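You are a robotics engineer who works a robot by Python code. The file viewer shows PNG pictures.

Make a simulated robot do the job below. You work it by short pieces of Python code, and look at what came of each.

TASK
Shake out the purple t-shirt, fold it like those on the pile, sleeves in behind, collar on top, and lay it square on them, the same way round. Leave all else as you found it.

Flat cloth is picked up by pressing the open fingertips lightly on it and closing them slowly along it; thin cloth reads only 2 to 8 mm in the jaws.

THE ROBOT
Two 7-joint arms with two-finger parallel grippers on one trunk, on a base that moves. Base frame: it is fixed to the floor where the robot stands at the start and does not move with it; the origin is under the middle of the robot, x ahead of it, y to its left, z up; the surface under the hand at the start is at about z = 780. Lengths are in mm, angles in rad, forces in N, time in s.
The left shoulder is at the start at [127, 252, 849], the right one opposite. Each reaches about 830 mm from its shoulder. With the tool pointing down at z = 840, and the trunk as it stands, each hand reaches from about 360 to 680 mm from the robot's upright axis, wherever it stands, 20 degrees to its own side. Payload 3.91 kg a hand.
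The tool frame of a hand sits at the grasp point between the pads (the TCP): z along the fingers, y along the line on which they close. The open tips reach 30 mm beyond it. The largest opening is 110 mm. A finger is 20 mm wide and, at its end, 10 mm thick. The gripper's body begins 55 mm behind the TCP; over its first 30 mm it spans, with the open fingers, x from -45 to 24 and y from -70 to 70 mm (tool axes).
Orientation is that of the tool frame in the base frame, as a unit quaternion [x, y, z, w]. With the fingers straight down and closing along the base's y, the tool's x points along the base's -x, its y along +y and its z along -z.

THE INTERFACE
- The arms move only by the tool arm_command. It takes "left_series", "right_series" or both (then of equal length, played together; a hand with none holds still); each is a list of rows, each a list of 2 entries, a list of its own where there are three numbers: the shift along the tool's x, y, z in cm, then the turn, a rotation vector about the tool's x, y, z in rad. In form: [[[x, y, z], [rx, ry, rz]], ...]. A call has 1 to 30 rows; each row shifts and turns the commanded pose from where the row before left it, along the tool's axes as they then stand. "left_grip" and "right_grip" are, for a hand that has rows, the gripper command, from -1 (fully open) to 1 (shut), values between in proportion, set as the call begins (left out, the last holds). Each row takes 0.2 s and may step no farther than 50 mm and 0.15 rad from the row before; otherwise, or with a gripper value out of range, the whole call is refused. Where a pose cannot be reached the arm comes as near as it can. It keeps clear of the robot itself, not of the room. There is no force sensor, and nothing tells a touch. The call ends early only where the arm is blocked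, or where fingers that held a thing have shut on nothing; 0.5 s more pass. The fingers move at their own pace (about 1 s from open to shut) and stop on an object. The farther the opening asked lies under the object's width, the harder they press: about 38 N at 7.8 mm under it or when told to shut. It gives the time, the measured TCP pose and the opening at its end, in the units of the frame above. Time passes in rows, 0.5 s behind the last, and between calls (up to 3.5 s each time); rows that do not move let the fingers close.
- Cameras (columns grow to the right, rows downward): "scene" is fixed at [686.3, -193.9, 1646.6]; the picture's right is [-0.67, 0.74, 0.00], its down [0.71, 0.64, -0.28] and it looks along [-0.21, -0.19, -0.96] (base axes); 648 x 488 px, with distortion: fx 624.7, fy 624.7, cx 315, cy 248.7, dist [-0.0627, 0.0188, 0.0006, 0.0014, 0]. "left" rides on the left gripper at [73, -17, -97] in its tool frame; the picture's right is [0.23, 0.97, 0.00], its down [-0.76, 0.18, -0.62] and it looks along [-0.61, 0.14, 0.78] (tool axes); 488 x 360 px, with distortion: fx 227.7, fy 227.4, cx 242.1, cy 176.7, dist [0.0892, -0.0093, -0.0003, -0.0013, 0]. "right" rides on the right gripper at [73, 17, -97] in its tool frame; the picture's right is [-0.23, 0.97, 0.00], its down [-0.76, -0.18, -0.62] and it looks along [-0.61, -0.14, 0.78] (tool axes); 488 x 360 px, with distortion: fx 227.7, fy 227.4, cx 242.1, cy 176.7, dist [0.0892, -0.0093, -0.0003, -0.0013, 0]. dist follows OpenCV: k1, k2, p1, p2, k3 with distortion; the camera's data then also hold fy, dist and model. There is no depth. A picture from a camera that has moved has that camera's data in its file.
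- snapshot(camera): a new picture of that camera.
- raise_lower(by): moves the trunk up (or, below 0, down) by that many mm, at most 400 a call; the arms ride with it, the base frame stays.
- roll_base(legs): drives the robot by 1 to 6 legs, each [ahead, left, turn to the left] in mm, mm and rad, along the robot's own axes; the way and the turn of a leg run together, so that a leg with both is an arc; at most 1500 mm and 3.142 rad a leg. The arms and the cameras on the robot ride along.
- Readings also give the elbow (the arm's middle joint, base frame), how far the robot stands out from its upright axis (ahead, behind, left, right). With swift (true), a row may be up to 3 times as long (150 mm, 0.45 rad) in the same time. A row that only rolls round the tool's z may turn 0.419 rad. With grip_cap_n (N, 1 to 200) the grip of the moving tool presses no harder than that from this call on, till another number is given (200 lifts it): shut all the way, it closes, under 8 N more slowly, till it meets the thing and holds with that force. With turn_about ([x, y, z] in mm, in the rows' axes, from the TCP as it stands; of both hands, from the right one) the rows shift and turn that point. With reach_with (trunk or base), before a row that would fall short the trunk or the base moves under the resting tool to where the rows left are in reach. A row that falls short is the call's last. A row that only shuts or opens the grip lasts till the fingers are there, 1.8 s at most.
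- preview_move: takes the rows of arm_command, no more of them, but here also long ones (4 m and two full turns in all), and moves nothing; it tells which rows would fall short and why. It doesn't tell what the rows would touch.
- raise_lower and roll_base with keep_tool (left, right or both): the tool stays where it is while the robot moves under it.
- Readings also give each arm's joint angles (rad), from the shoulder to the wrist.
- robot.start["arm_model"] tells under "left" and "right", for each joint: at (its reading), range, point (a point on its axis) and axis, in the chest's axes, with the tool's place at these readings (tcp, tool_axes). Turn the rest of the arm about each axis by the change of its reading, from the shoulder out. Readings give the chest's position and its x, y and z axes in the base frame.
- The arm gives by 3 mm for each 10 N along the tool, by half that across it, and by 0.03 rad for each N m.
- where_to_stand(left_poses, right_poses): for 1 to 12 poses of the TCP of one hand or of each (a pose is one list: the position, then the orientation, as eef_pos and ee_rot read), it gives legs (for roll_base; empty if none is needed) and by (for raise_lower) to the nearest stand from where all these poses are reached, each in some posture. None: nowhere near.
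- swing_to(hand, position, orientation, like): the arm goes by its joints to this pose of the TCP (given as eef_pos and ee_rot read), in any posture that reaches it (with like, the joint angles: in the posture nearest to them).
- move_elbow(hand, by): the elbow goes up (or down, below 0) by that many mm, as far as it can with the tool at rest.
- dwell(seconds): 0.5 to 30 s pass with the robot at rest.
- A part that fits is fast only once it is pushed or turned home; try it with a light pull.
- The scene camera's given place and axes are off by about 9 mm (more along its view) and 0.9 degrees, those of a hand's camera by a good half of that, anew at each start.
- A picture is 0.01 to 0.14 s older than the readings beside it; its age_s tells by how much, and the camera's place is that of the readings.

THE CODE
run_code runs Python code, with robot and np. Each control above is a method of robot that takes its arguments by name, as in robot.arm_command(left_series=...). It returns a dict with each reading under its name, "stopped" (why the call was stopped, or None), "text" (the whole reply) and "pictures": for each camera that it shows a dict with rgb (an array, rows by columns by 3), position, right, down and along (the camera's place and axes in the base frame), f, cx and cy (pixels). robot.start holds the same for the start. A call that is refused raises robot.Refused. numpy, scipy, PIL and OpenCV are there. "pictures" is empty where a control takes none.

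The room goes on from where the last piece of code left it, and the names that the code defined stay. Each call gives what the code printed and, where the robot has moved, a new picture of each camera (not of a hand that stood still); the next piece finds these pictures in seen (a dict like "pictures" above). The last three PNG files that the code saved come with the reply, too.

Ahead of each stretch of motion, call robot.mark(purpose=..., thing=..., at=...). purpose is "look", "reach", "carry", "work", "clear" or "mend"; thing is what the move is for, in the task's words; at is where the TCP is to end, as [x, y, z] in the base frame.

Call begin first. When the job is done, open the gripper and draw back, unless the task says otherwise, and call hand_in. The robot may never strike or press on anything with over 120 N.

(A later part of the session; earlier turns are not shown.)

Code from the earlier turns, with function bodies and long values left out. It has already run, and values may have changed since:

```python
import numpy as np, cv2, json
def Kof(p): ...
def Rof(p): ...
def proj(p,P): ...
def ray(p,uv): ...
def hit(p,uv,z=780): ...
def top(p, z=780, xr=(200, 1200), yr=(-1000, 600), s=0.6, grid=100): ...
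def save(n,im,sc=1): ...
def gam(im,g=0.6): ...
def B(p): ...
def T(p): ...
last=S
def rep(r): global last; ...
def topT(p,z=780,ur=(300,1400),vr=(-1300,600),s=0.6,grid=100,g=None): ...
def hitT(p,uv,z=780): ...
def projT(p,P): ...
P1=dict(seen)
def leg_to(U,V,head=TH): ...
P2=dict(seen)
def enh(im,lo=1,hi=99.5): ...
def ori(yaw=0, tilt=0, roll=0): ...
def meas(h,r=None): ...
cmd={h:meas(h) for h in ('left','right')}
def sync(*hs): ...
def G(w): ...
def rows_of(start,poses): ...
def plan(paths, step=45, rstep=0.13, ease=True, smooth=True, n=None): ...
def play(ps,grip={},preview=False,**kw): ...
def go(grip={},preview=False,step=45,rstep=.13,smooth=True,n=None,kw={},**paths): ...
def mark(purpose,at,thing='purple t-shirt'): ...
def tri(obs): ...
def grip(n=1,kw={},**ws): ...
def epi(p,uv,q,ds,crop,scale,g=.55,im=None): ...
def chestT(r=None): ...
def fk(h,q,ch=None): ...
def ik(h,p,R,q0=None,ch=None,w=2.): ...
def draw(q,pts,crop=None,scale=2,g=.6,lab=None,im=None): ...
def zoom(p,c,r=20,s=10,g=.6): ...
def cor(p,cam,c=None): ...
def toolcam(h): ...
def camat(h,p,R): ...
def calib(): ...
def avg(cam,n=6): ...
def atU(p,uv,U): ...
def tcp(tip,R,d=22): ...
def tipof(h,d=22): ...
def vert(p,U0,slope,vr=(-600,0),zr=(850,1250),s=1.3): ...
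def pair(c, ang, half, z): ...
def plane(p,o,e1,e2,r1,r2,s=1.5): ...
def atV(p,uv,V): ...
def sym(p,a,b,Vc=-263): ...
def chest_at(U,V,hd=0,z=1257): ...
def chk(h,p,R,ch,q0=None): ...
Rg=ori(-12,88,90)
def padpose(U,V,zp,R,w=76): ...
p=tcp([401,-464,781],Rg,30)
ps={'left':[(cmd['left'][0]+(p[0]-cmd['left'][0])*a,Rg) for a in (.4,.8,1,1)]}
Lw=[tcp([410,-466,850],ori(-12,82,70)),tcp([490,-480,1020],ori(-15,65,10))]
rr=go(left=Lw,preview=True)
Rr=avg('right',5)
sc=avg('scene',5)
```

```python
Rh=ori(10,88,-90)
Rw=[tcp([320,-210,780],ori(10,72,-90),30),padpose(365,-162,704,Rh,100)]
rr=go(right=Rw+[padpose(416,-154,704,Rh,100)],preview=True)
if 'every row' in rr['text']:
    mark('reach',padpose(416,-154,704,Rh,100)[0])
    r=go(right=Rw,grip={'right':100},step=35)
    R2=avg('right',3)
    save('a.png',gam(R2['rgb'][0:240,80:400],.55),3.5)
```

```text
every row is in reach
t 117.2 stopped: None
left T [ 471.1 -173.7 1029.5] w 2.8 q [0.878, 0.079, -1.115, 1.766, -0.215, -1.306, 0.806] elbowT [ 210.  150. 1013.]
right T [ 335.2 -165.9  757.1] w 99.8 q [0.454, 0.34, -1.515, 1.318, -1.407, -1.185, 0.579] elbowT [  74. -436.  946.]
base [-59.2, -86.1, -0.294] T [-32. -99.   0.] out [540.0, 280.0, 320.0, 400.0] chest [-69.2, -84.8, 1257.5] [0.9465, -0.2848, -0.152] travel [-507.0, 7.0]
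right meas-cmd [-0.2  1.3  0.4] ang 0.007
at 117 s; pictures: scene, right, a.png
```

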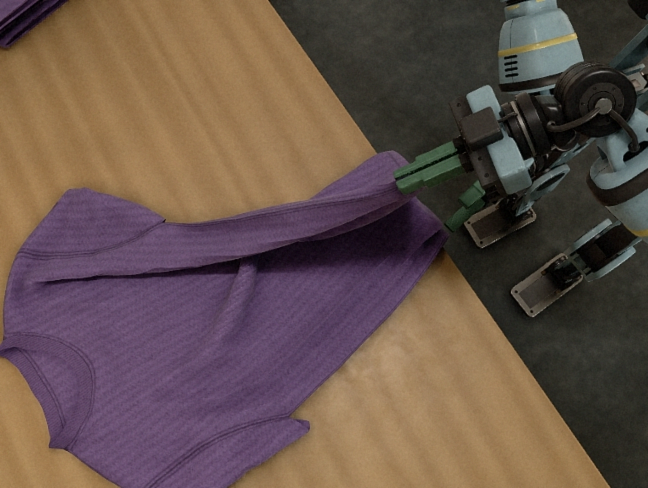

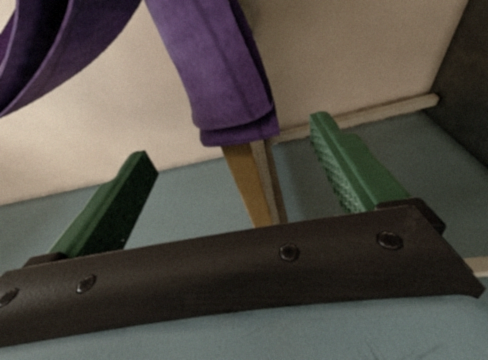

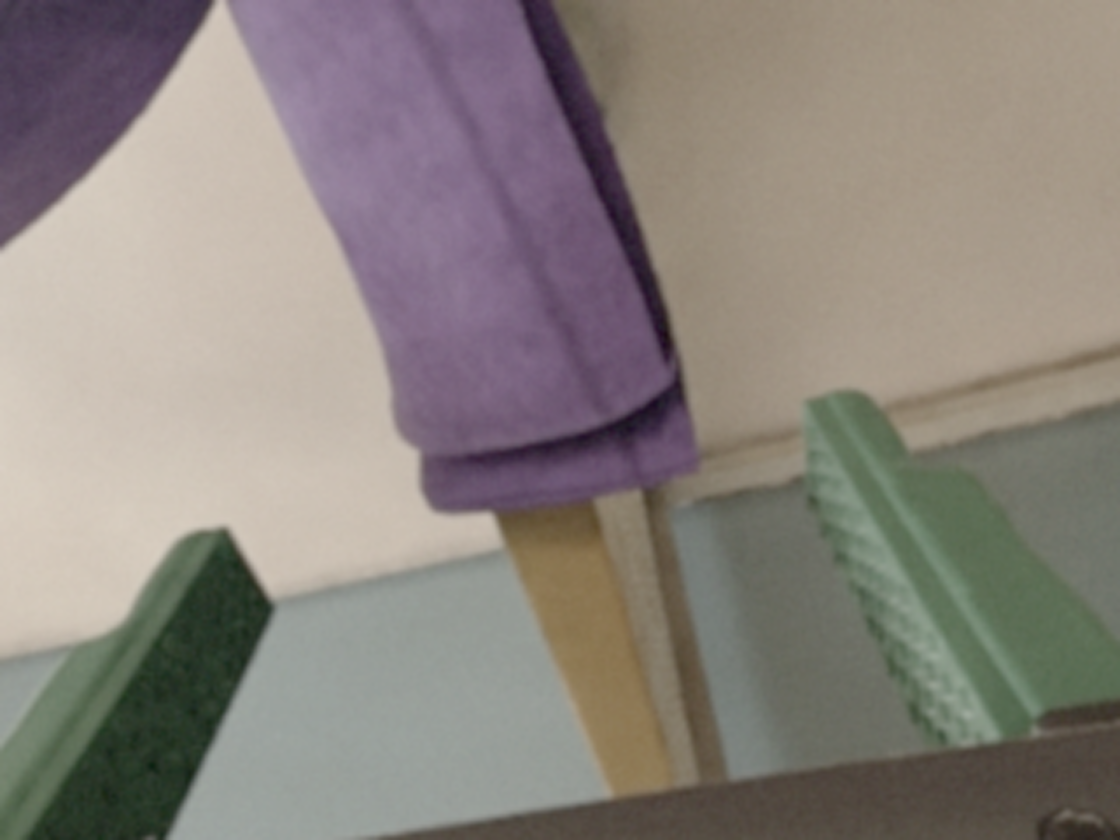

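```python
print('corner',tri([(R2,(279,134)),(Rr,(235,174))]),tri([(R2,(279,134)),(sc,(440,232))]))
print('ridge',tri([(R2,(272,106)),(Rr,(236,164))]))
print([atU(R2,uv,U) for uv in ((279,134),(273,100),(265,65)) for U in (395,405,415)])
print([np.round(hitT(R2,(279,134),z)) for z in (715,720,725)])
```

```text
corner (array([ 392.1979888 , -133.48350285,  720.77913516]), [array([-0.9,  4.4]), array([-0.6, -2. ])]) (array([ 384.44363121, -153.3321941 ,  720.25753058]), [array([ -1.1, -10.7]), array([4.5, 1.4])])
ridge (array([ 379.23023709, -166.077508  ,  725.18419279]), [array([-2.2,  7.6]), array([-0.4, -3.2])])
[array([ 395. , -135.3,  719.4]), array([ 405. , -127.2,  718.4]), array([ 415. , -119. ,  717.4]), array([ 395. , -165.4,  720.6]), array([ 405. , -159.4,  719.7]), array([ 415. , -153.4,  718.8]), array([ 395. , -189.5,  722.8]), array([ 405. , -185.1,  722. ]), array([ 415. , -180.8,  721.3])]
[array([440., -99., 715.]), array([ 389., -140.,  720.]), array([ 338., -181.,  725.])]
at 117 s; pictures: none, as the robot has not moved
```

```python
Rw=[padpose(400,-154,708,Rh,100),padpose(424,-150,710,Rh,100),padpose(424,-150,723,Rh,100),padpose(408,-151,730,Rh,100),padpose(392,-153,742,Rh,100)]
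r=go(right=Rw,step=11)
R2=avg('right',3); save('a.png',gam(R2['rgb'][0:240,80:400],.55),3.5)
```

```text
t 120.0 stopped: None
left T [ 471.3 -173.5 1029.5] w 2.8 q [0.88, 0.079, -1.115, 1.768, -0.216, -1.309, 0.805] elbowT [ 210.  150. 1013.]
right T [ 361.8 -156.9  794.7] w 99.8 q [0.501, 0.368, -1.477, 1.445, -1.319, -1.141, 0.452] elbowT [  89. -445.  953.]
base [-59.2, -86.1, -0.294] T [-32. -99.   0.] out [540.0, 280.0, 320.0, 410.0] chest [-68.7, -84.8, 1257.1] [0.9461, -0.2847, -0.1543] travel [-507.0, 7.0]
right meas-cmd [-0.7  1.3 -0. ] ang 0.004
at 120 s; pictures: scene, right, a.png
```

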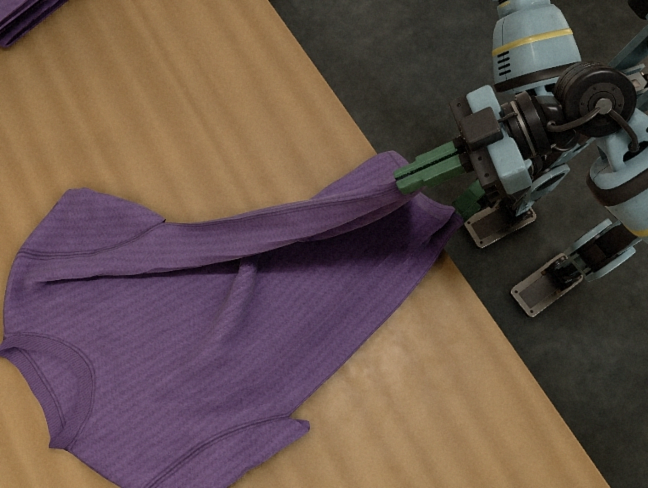

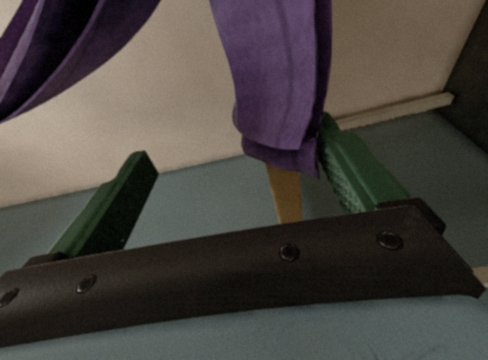

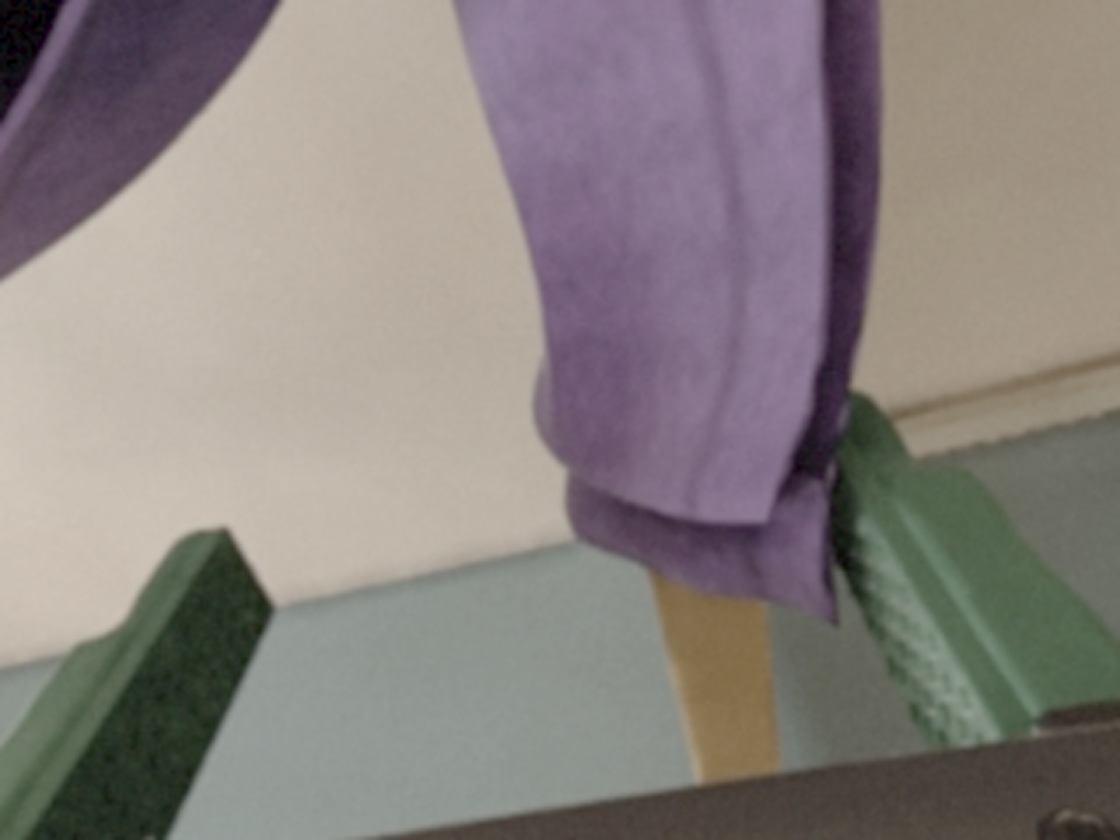

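```python
p=tcp([376,-154,774],Rh,30)
ps={'right':[(cmd['right'][0]+(p[0]-cmd['right'][0])*a,Rh) for a in (.35,.7,1,1,1)]}
r=play(ps,grip={'right':0})
R2=avg('right',3); save('a.png',gam(R2['rgb'][0:240,80:400],.55),3.5)
```

```text
t 125.2 stopped: None
left T [ 471.3 -173.5 1029.5] w 2.8 q [0.88, 0.079, -1.115, 1.768, -0.216, -1.309, 0.805] elbowT [ 210.  150. 1013.]
right T [ 346.4 -158.5  775.2] w 2.5 q [0.473, 0.349, -1.494, 1.382, -1.368, -1.164, 0.511] elbowT [  80. -439.  948.]
base [-59.2, -86.1, -0.294] T [-32. -99.   0.] out [540.0, 280.0, 320.0, 400.0] chest [-68.4, -84.7, 1257.0] [0.9461, -0.2847, -0.1543] travel [-507.0, 7.0]
right meas-cmd [-0.1  0.8  0.2] ang 0.005
at 126 s; pictures: scene, right, a.png
```

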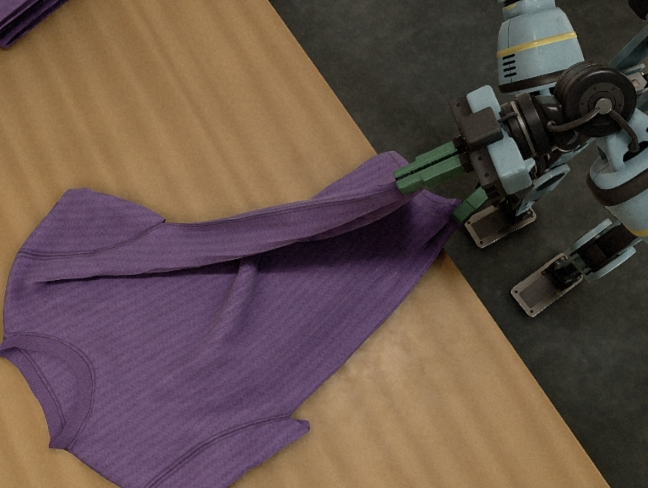

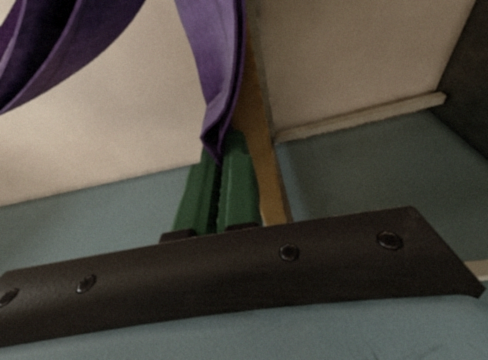

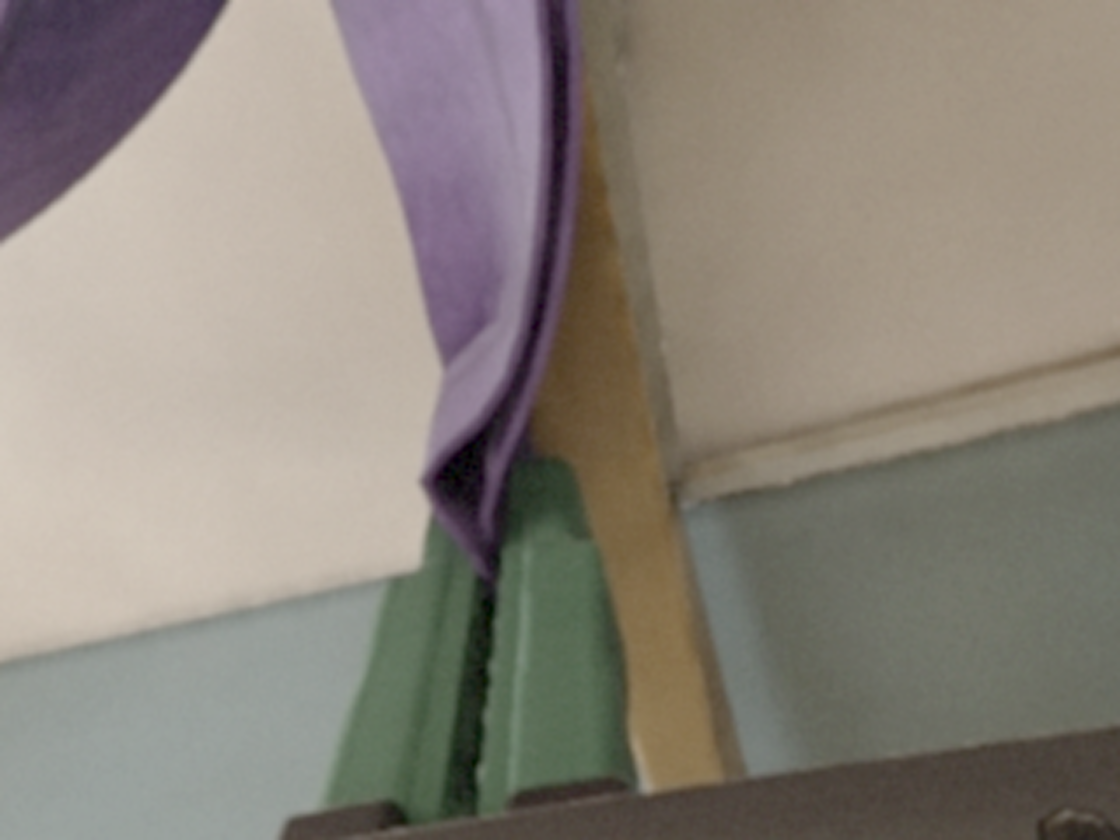

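```python
WL=[([505,-140,1100],-15,67,-3),([520,-90,1230],-12,70,-30),([550,-20,1400],-10,72,-62),([570,10,1515],-8,74,-85)]
WR=[([395,-215,860],10,80,-130),([470,-320,1030],10,74,-178),([540,-400,1300],10,72,-228),([570,-415,1515],8,74,-262)]
Lw=[tcp(p,ori(*o)) for p,*o in WL]; Rw=[tcp(p,ori(*o)) for p,*o in WR]
print([np.linalg.norm(np.subtract(a[0],b[0])).round() for a,b in zip(WL,WR)])
rr=go(left=Lw,right=Rw,preview=True)
if 'every row' in rr['text']:
    mark('work',Rw[-1][0])
    r=go(left=Lw,right=Rw,step=42,rstep=.14)
```

```text
[np.float64(274.0), np.float64(309.0), np.float64(393.0), np.float64(425.0)]
right hand would fall short: row 22, 23, 24, 25 (row 22: joint 3, 7 at its end (1 is at the shoulder); short by 19.0 mm and 0.052 rad; another posture of the arm reaches the last pose; with reach_with the robot looks for a place from which the rows are in reach)
at 126 s; pictures: scene
```

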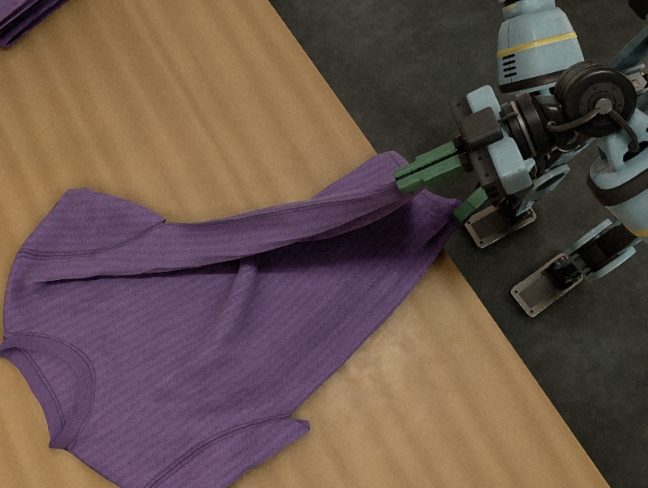

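```python
def trace(h,poses,q=None,ch=None,every=3):
    q=last[h+'_joint angles'] if q is None else q
    for i,(p,R) in enumerate(poses):
        q,e,ea=ik(h,p,R,q,ch,w=3.)
        if i%every==0 or i==len(poses)-1 or e>2: print(h[0],i,np.round(p),np.round(q,2),round(e,1),round(ea,2))
    return q
ps=plan(dict(left=Lw,right=Rw),42,.14); trace('right',ps['right']); trace('left',ps['left'])
for fr in (-240,-225):
    WR=[([395,-215,860],10,80,-120),([470,-320,1030],10,74,-160),([540,-400,1300],10,72,-200),([570,-415,1515],8,74,fr)]
    Rw=[tcp(p,ori(*o)) for p,*o in WR]; go(left=Lw,right=Rw,preview=True)
```

```text
r 0 [ 348. -164.  781.] [ 0.48  0.38 -1.49  1.43 -1.34 -1.15  0.42] 0.0 0.0
r 3 [ 362. -196.  829.] [ 0.56  0.55 -1.49  1.72 -1.12 -1.13 -0.15] 0.0 0.0
r 6 [ 385. -238.  892.] [ 0.72  0.73 -1.52  1.97 -0.85 -1.14 -0.68] 0.0 0.0
r 9 [ 424. -292.  974.] [ 0.98  0.94 -1.54  2.16 -0.53 -1.07 -1.15] 0.0 0.0
r 12 [ 460. -337. 1069.] [ 1.31  1.1  -1.56  2.25 -0.14 -0.98 -1.66] 0.0 0.0
r 15 [ 492. -377. 1182.] [ 1.67  1.2  -1.57  2.21  0.33 -0.86 -2.26] 0.0 0.0
r 18 [ 518. -403. 1301.] [ 2.    1.17 -1.56  2.04  0.83 -0.86 -2.95] 0.0 0.0
r 21 [ 537. -414. 1419.] [ 2.92  0.81 -2.55  1.84  1.05 -0.49 -2.98] 11.2 0.06
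r 22 [ 543. -416. 1460.] [ 2.94  0.76 -2.55  1.8   0.99 -0.49 -2.98] 22.7 0.12
r 23 [ 547. -418. 1501.] [ 2.95  0.71 -2.55  1.74  0.92 -0.47 -2.98] 34.0 0.19
r 24 [ 549. -418. 1521.] [ 2.95  0.69 -2.55  1.71  0.88 -0.45 -2.98] 39.3 0.22
l 0 [ 472. -171. 1036.] [ 0.88  0.08 -1.1   1.78 -0.21 -1.32  0.81] 0.0 0.0
l 3 [ 481. -148. 1079.] [ 0.9   0.1  -1.    1.86 -0.15 -1.36  0.84] 0.0 0.0
l 6 [ 488. -125. 1131.] [ 0.93  0.08 -0.88  1.93 -0.1  -1.43  0.89] 0.0 0.0
l 9 [ 495. -102. 1194.] [ 0.97  0.03 -0.74  1.97 -0.07 -1.53  0.98] 0.0 0.0
l 12 [ 503.  -76. 1260.] [ 1.06 -0.05 -0.58  1.97 -0.05 -1.63  1.07] 0.0 0.0
l 15 [ 516.  -45. 1332.] [ 1.2  -0.11 -0.41  1.91 -0.02 -1.71  1.16] 0.0 0.0
l 18 [ 529.  -17. 1403.] [ 1.37 -0.17 -0.26  1.79 -0.02 -1.76  1.27] 0.0 0.0
l 21 [5.400e+02 1.000e+00 1.469e+03] [ 1.54 -0.21 -0.14  1.63 -0.05 -1.75  1.41] 0.0 0.0
l 24 [ 549.   13. 1521.] [ 1.69 -0.24 -0.06  1.47 -0.09 -1.72  1.55] 0.0 0.0
right hand would fall short: row 21, 22, 23 (row 21: joint 1, 3, 7 at its end (1 is at the shoulder); short by 17.0 mm and 0.052 rad; another posture of the arm reaches the last pose; with reach_with the robot looks for a place from which the rows are in reach)
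right hand would fall short: row 21, 22 (row 21: joint 1, 7 at its end (1 is at the shoulder); short by 23.0 mm and 0.052 rad; another posture of the arm reaches the last pose; with reach_with the robot looks for a place from which the rows are in reach)
at 126 s; pictures: scene
```

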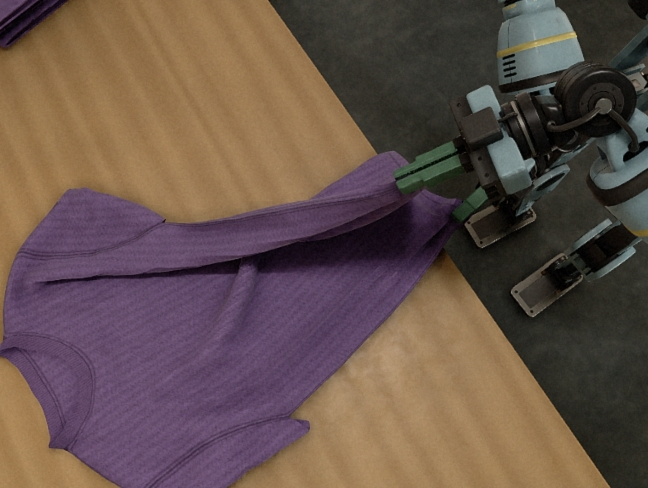

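```python
WR=[([395,-215,860],10,80,-120),([470,-320,1030],10,74,-155),([540,-400,1300],10,72,-180),([570,-412,1515],8,74,-188)]
Rw=[tcp(p,ori(*o)) for p,*o in WR]
rr=go(left=Lw,right=Rw,preview=True)
if 'every row' in rr['text']:
    mark('work',Rw[-1][0])
    r=go(left=Lw,right=Rw,step=42,rstep=.14)
```

```text
every row is in reach
t 130.7 stopped: None
left T [ 549.2   13.9 1520.8] w 2.8 q [1.696, -0.199, -0.098, 1.47, -0.038, -1.724, 1.585] elbowT [ 306.   81. 1274.]
right T [ 548.1 -413.5 1521.4] w 2.5 q [2.213, 0.859, -1.269, 1.492, 1.197, -1.129, -2.723] elbowT [ 183. -587. 1373.]
base [-59.2, -86.1, -0.296] T [-32. -99.   0.] out [610.0, 280.0, 320.0, 560.0] chest [-68.3, -84.8, 1256.9] [0.946, -0.2847, -0.1549] travel [-507.0, 7.0]
left meas-cmd [ 0.1  1.  -0.3] ang 0.001
right meas-cmd [-1.   1.5  0.3] ang 0.006
at 131 s; pictures: scene, right, left
```

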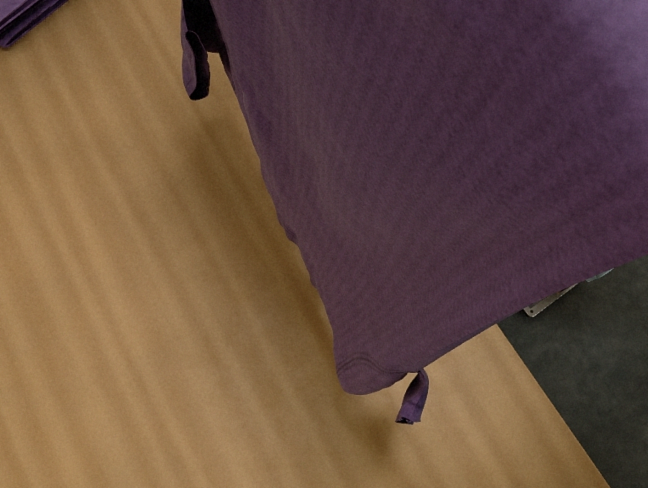

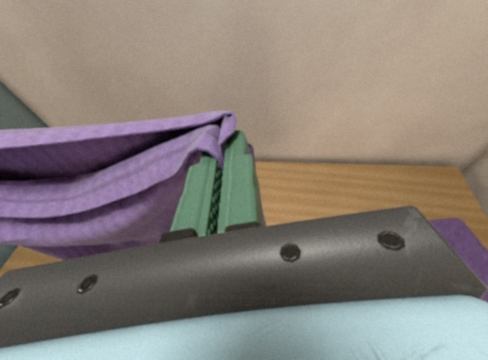

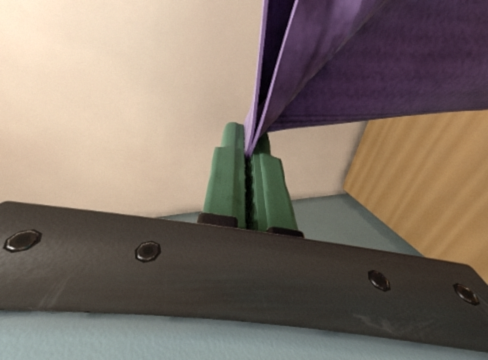

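```python
mark('work',[1050,-480,1500])
r=robot.roll_base(legs=[leg_to(295,-265)]); rep(r); sync()
print(tipof('left'),tipof('right'))
Lw=[];Rw=[]
for U,V,z,t,rl,rq in ((1020,-295,1508,80,-85,-188),(1068,-262,1500,82,-85,-188),(1040,-260,1445,78,-85,-190),(950,-260,1345,70,-85,-198),(865,-260,1255,62,-82,-208),(785,-260,1175,55,-78,-218)):
    l,q=pair([U,V],0,213,z)
    Lw.append(tcp(l,ori(-8,t,rl))); Rw.append(tcp(q,ori(8,t,rq)))
rr=go(left=Lw,right=Rw,preview=True)
```

```text
t 133.9 stopped: None
left T [ 876.6 -143.2 1521.1] w 2.8 q [1.696, -0.199, -0.099, 1.47, -0.038, -1.723, 1.583] elbowT [ 632.  -79. 1274.]
right T [ 879.5 -570.2 1521.5] w 2.5 q [2.215, 0.857, -1.269, 1.489, 1.201, -1.133, -2.73] elbowT [ 516. -747. 1374.]
base [209.1, -338.5, -0.284] T [ 297. -265.    0.] out [610.0, 280.0, 320.0, 560.0] chest [200.7, -333.6, 1256.9] [0.9485, -0.2767, -0.1542] travel [-507.0, 7.0]
[ 897.55238622 -145.98979458 1515.0548946 ] [ 900.36499274 -567.00439033 1515.42910435]
every row is in reach
at 134 s; pictures: scene, right, left
```

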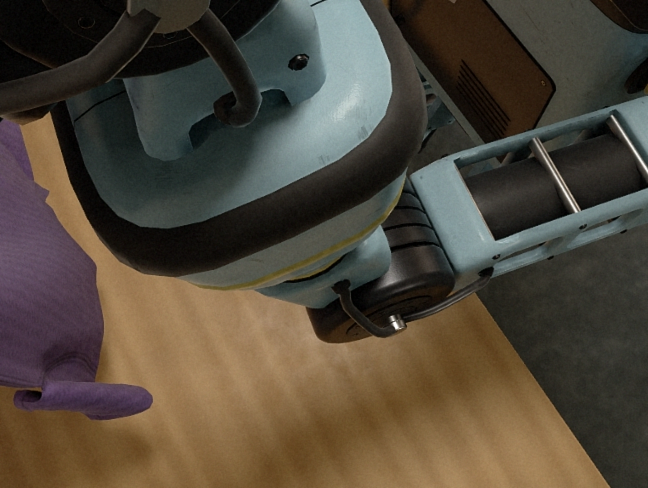

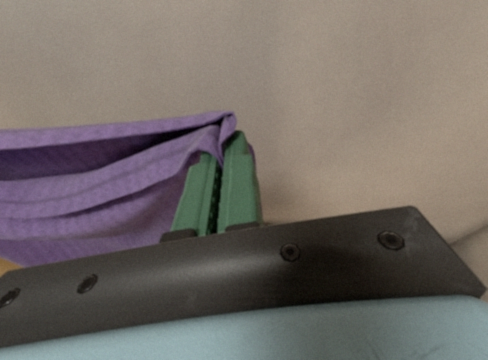

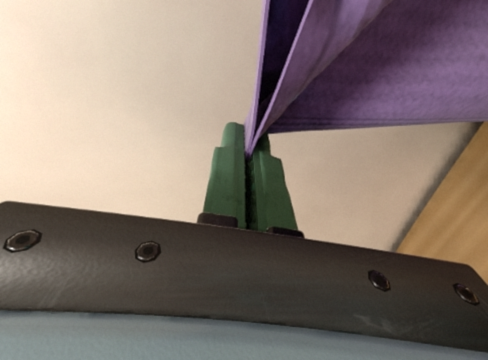

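```python
mark('work',Rw[-1][0])
r=go(left=Lw,right=Rw,step=35,rstep=.11)
sc=avg('scene',3); Rr=avg('right',2); L=avg('left',2)
save('a.png',topT(sc,z=785,ur=(700,1200),vr=(-650,100),s=1.5,g=.55))
```

```text
t 138.5 stopped: None
left T [ 767.4  -44.  1187.6] w 2.8 q [0.775, 0.009, -0.049, 2.327, 0.122, -1.977, 1.375] elbowT [ 524.   -9. 1000.]
right T [ 767.4 -474.9 1187.6] w 2.5 q [1.876, 1.031, -1.585, 2.33, 0.794, -1.264, -2.498] elbowT [ 504. -784. 1283.]
base [209.2, -338.5, -0.284] T [ 297. -265.    0.] out [500.0, 280.0, 310.0, 580.0] chest [201.1, -333.8, 1257.0] [0.9485, -0.2767, -0.1541] travel [-507.0, 7.0]
left meas-cmd [ 0.2  0.5 -0. ] ang 0.006
right meas-cmd [ 0.2  0.6 -0. ] ang 0.004
at 139 s; pictures: scene, right, left, a.png
```

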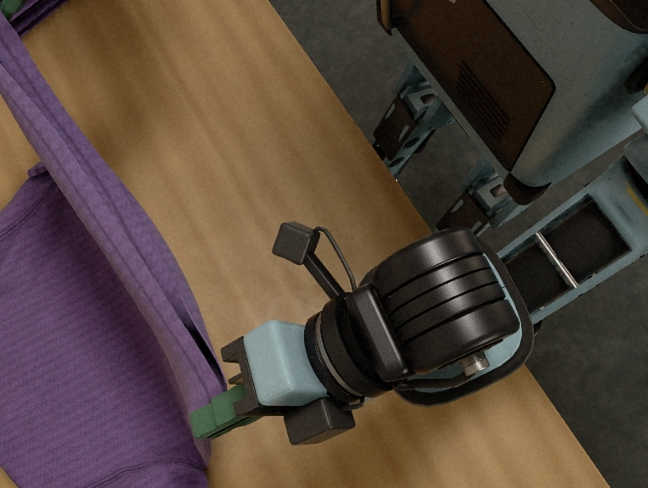

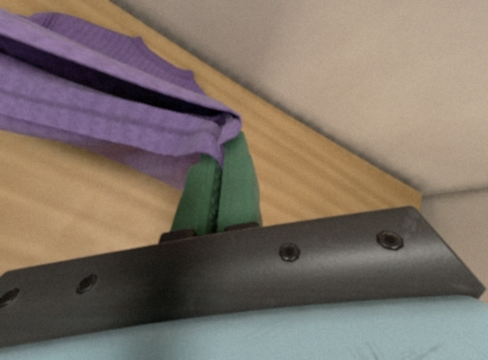

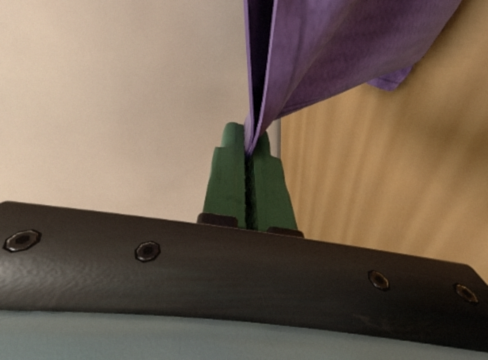

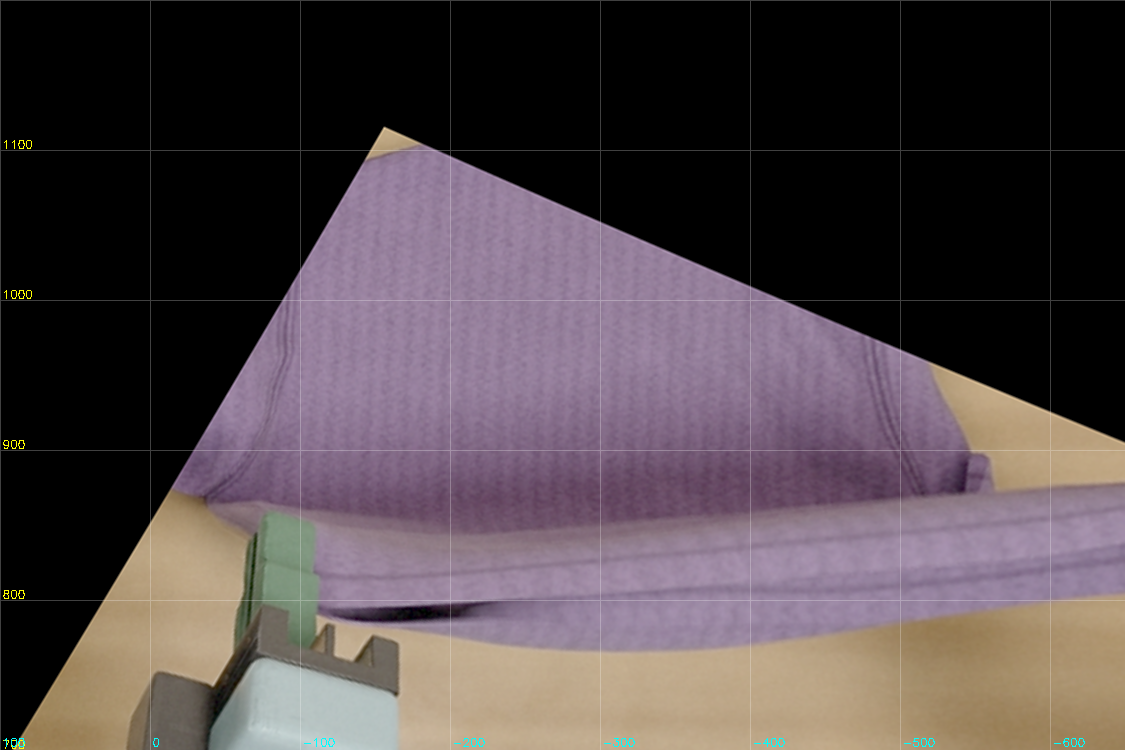

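```python
mark('work',[410,-490,840])
r=robot.roll_base(legs=[leg_to(20,-275)],keep_tool='both'); rep(r); sync()
print(tipof('left'),tipof('right'))
Lw=[];Rw=[]
for U,V,z,t,rl,rq in ((700,-268,1085,54,-78,-228),(600,-274,985,52,-80,-238),(500,-278,885,50,-82,-246),(425,-278,830,50,-84,-250)):
    l,q=pair([U,V],0,215,z)
    Lw.append(tcp(l,ori(-8,t,rl))); Rw.append(tcp(q,ori(8,t,rq)))
rr=go(left=Lw,right=Rw,preview=True)
if 'every row' in rr['text'] and not r['stopped']:
    r=go(left=Lw,right=Rw,step=35,rstep=.11)
    sc=avg('scene',3); save('a.png',topT(sc,z=785,ur=(330,1150),vr=(-750,200),s=1.2,g=.6))
```

```text
t 146.0 stopped: None
left T [ 770.9  -41.4 1188.1] w 2.8 q [1.295, 0.01, -0.024, 1.042, 0.138, -1.229, 1.251] elbowT [ 348.  -18. 1144.]
right T [ 773.2 -472.  1187.8] w 2.5 q [2.049, 0.382, -2.128, 1.038, 1.415, -0.541, -3.009] elbowT [ 343. -624. 1341.]
base [-52.4, -270.4, -0.284] T [  27. -274.    0.] out [780.0, 280.0, 320.0, 430.0] chest [-63.8, -266.4, 1257.5] [0.9492, -0.276, -0.1514] travel [-508.0, 7.0]
[ 788.77634241  -43.83001478 1175.52884487] [ 791.11595599 -469.45384157 1175.28690488]
every row is in reach
t 149.8 stopped: None
left T [408.2 -61.1 844.7] w 2.8 q [-0.164, -0.03, -0.049, 2.107, 0.063, -0.929, 1.326] elbowT [-42. -33. 929.]
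right T [ 407.9 -496.6  845.4] w 2.5 q [1.353, 0.871, -2.211, 2.117, -0.23, -1.121, -2.393] elbowT [ 247. -763. 1153.]
base [-52.5, -270.4, -0.284] T [  26. -274.    0.] out [410.0, 280.0, 310.0, 560.0] chest [-63.8, -266.6, 1257.5] [0.9492, -0.276, -0.1511] travel [-508.0, 7.0]
left meas-cmd [-0.2 -0.4  0.6] ang 0.005
right meas-cmd [-0.4 -1.2  1.3] ang 0.007
at 150 s; pictures: scene, right, left, a.png
```

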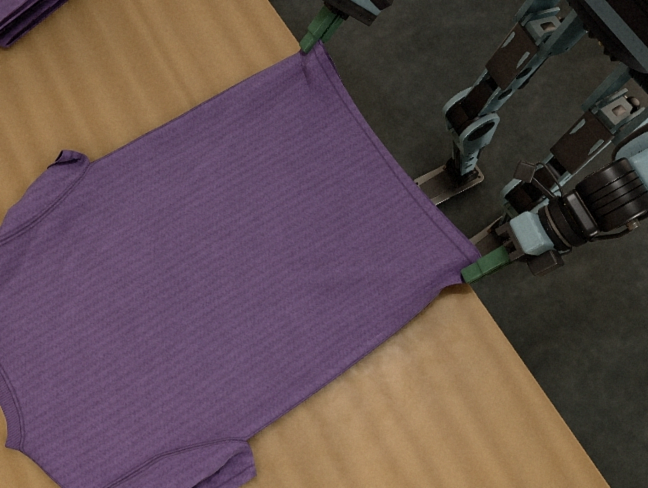

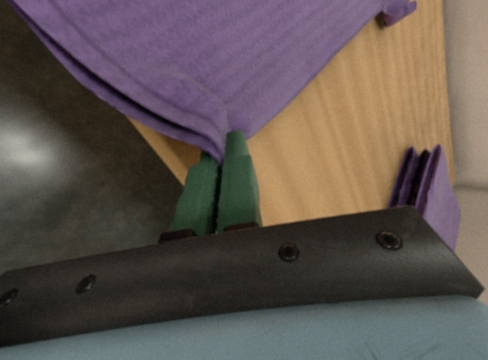

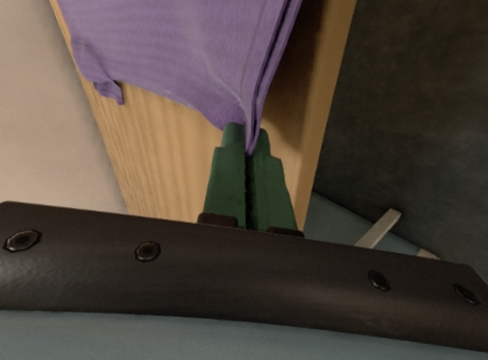

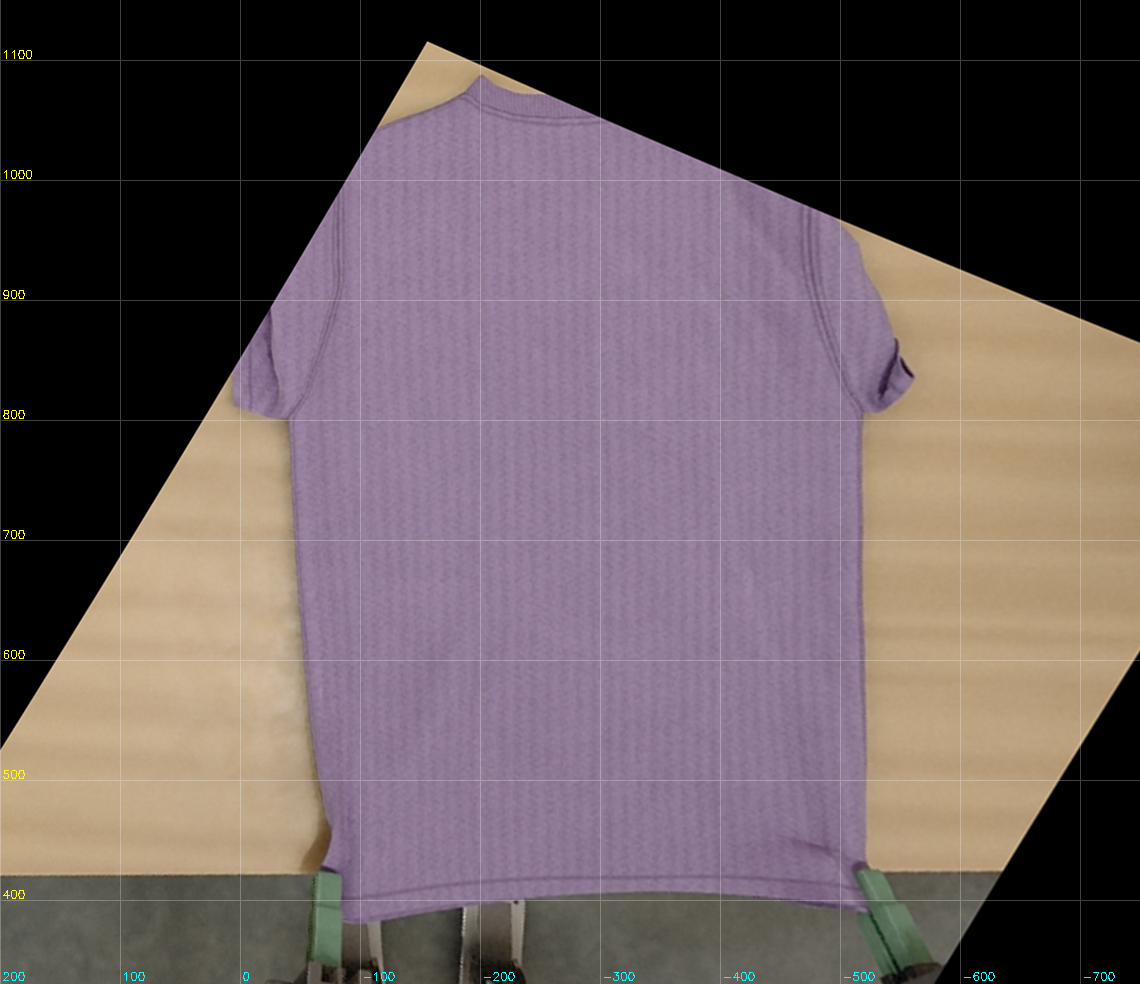

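```python
sc=avg('scene',8); L=avg('left',4); Rr=avg('right',4)
save('a.png',np.hstack([topT(sc,z=785,ur=(760,1060),vr=(-160,60),s=2.8,grid=50,g=.5),topT(sc,z=785,ur=(760,1060),vr=(-620,-400),s=2.8,grid=50,g=.5)]))
save('b.png',np.hstack([gam(L['rgb'][20:130,50:170],.55),gam(Rr['rgb'][0:110,340:460],.55)]),5)
print(tipof('left'),tipof('right'),last['left_width'],last['right_width'])
```

```text
[425. -63. 830.] [ 425. -493.  830.] 2.8 2.5
at 150 s; pictures: a.png, b.png
```

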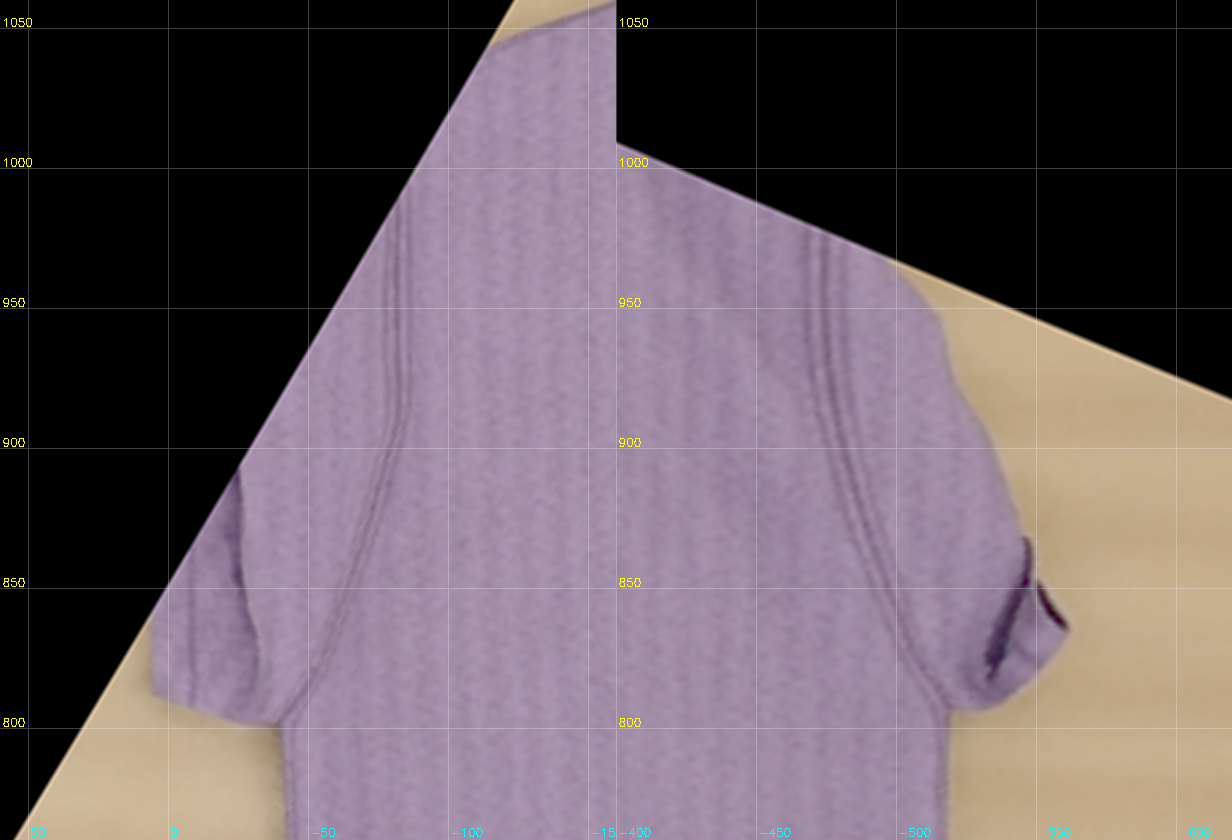

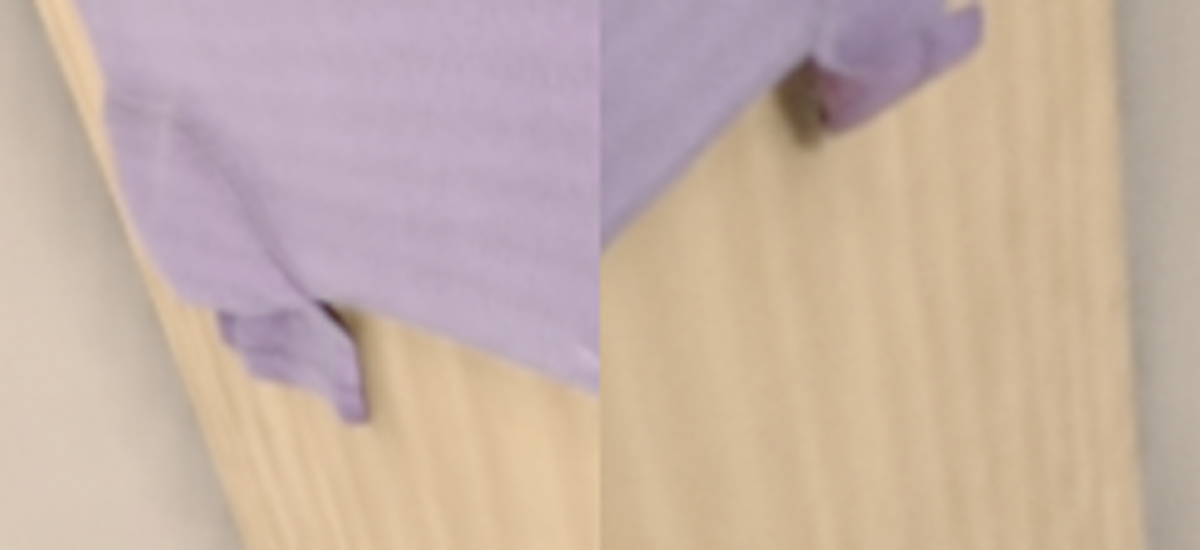

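```python
pl=cor(P2['right'],'right'); p1=cor(P1['right'],'right')
print(tri([(p1,(62.5,168)),(pl,(213,163.5))]))
save('a.png',topT(pl,z=833,ur=(470,970),vr=(-1190,-720),s=2,grid=50,g=.7))
```

```text
(array([ 845.21399213, -779.56629104,  834.430093  ]), [array([-0.1, -0.4]), array([0.1, 0.3])])
at 150 s; pictures: a.png
```

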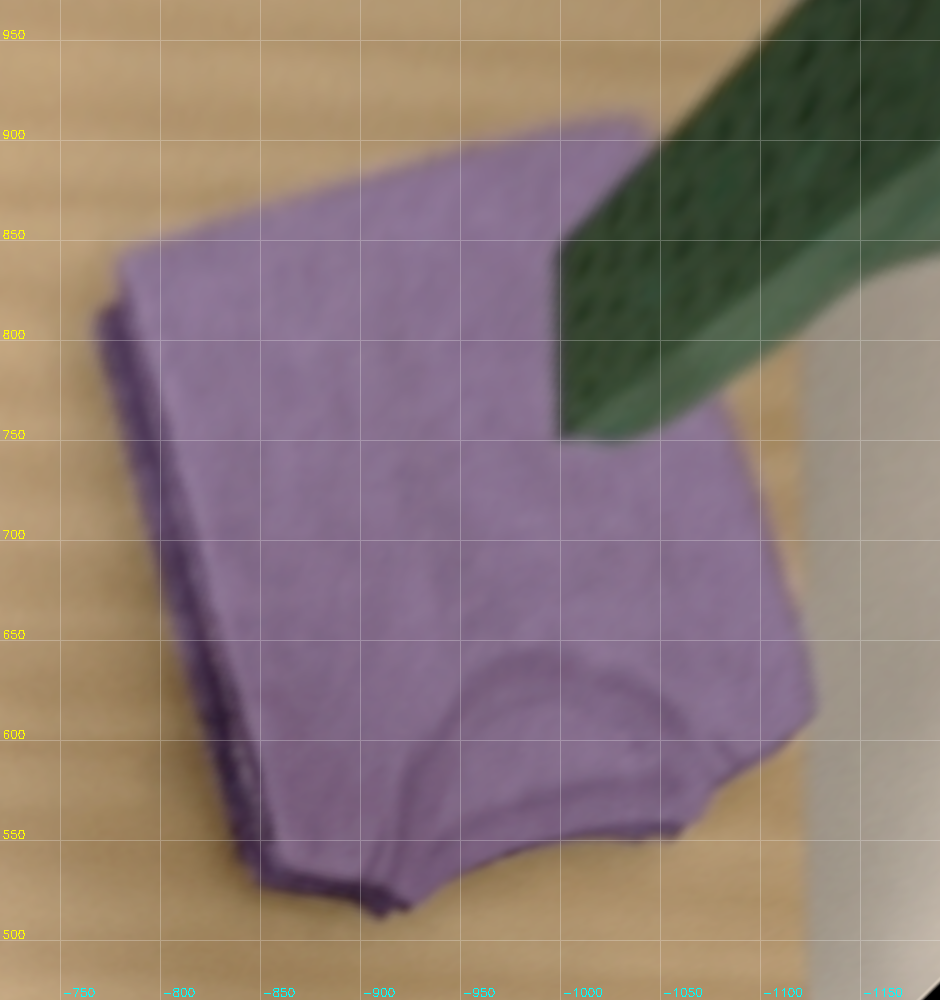

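```python
l,q=pair([394,-279],0,219,793)
Lw=[tcp(l+[12,-2,14],ori(-8,48,-86)),tcp(l,ori(-8,45,-88))]; Rw=[tcp(q+[12,2,14],ori(8,50,-254)),tcp(q,ori(8,50,-258))]
rr=go(left=Lw,right=Rw,preview=True)
if 'every row' in rr['text']:
    mark('work',Rw[-1][0])
    r=go(left=Lw,right=Rw,step=20)
    sc=avg('scene',3); save('a.png',topT(sc,z=785,ur=(330,1150),vr=(-750,200),s=1.2,g=.6))
ch=chest_at(190,-340,45,1170)
q0=chk('left',*tcp(l,ori(-8,45,-88)),ch)
chk('left',*tcp([394,-140,870],ori(-8,35,0)),ch,q0); chk('left',*tcp([394,-219,800],ori(-8,30,85)),ch,q0)
for ro in (0,180):
    q1=chk('right',*tcp([915,-40,782],ori(20,38,ro),30),ch); chk('right',*tcp([915,-230,795],ori(10,30,ro),30),ch,q1)
```

```text
every row is in reach
t 151.6 stopped: None
left T [378.8 -57.8 808.8] w 2.8 q [-0.229, -0.052, -0.024, 2.077, 0.072, -0.918, 1.354] elbowT [-63. -41. 935.]
right T [ 376.8 -502.1  807.7] w 2.8 q [1.222, 0.862, -2.215, 2.068, -0.361, -1.148, -2.478] elbowT [ 234. -762. 1126.]
base [-52.5, -270.4, -0.284] T [  26. -274.    0.] out [380.0, 280.0, 310.0, 560.0] chest [-63.6, -266.5, 1257.4] [0.9491, -0.276, -0.1518] travel [-508.0, 7.0]
left meas-cmd [0.2 0.  0.2] ang 0.004
right meas-cmd [-0.5 -1.7  0.6] ang 0.006
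left [379. -58. 809.] [ 0.11  0.11 -0.36  2.35  0.39 -1.33  1.03] err 0.0 0.0 elbow [ -20. -155.  837.] wrist [246. -39. 943.]
left [ 382. -138.  888.] [ 0.63  0.26 -0.97  2.49  0.25 -1.77  0.26] err 9.3 0.01 elbow [ 68. -20. 844.] wrist [ 283. -123. 1040.]
left [ 383. -217.  819.] [ 1.    0.27 -1.59  2.33  0.21 -1.64 -0.64] err 0.0 0.0 elbow [137.  46. 886.] wrist [ 289. -204.  984.]
right [898. -46. 806.] [ 2.04  0.28 -2.55  1.05 -1.91  0.61 -1.45] err 0.0 0.0 elbow [ 692. -303. 1153.] wrist [788. -86. 955.]
right [ 900. -233.  821.] [ 2.24  0.78 -2.55  1.58 -2.1   0.75 -1.36] err 0.0 0.0 elbow [ 739. -463. 1198.] wrist [ 807. -249.  986.]
right [898. -46. 806.] [ 1.51  0.48 -1.34  1.05  0.57 -1.07 -1.92] err 0.0 0.0 elbow [ 694. -372. 1027.] wrist [788. -86. 955.]
right [ 900. -233.  821.] [ 1.42  0.99 -1.3   1.58  0.74 -1.21 -1.8 ] err 0.0 0.0 elbow [ 720. -537. 1057.] wrist [ 807. -249.  986.]
at 152 s; pictures: scene, right, left, a.png
```

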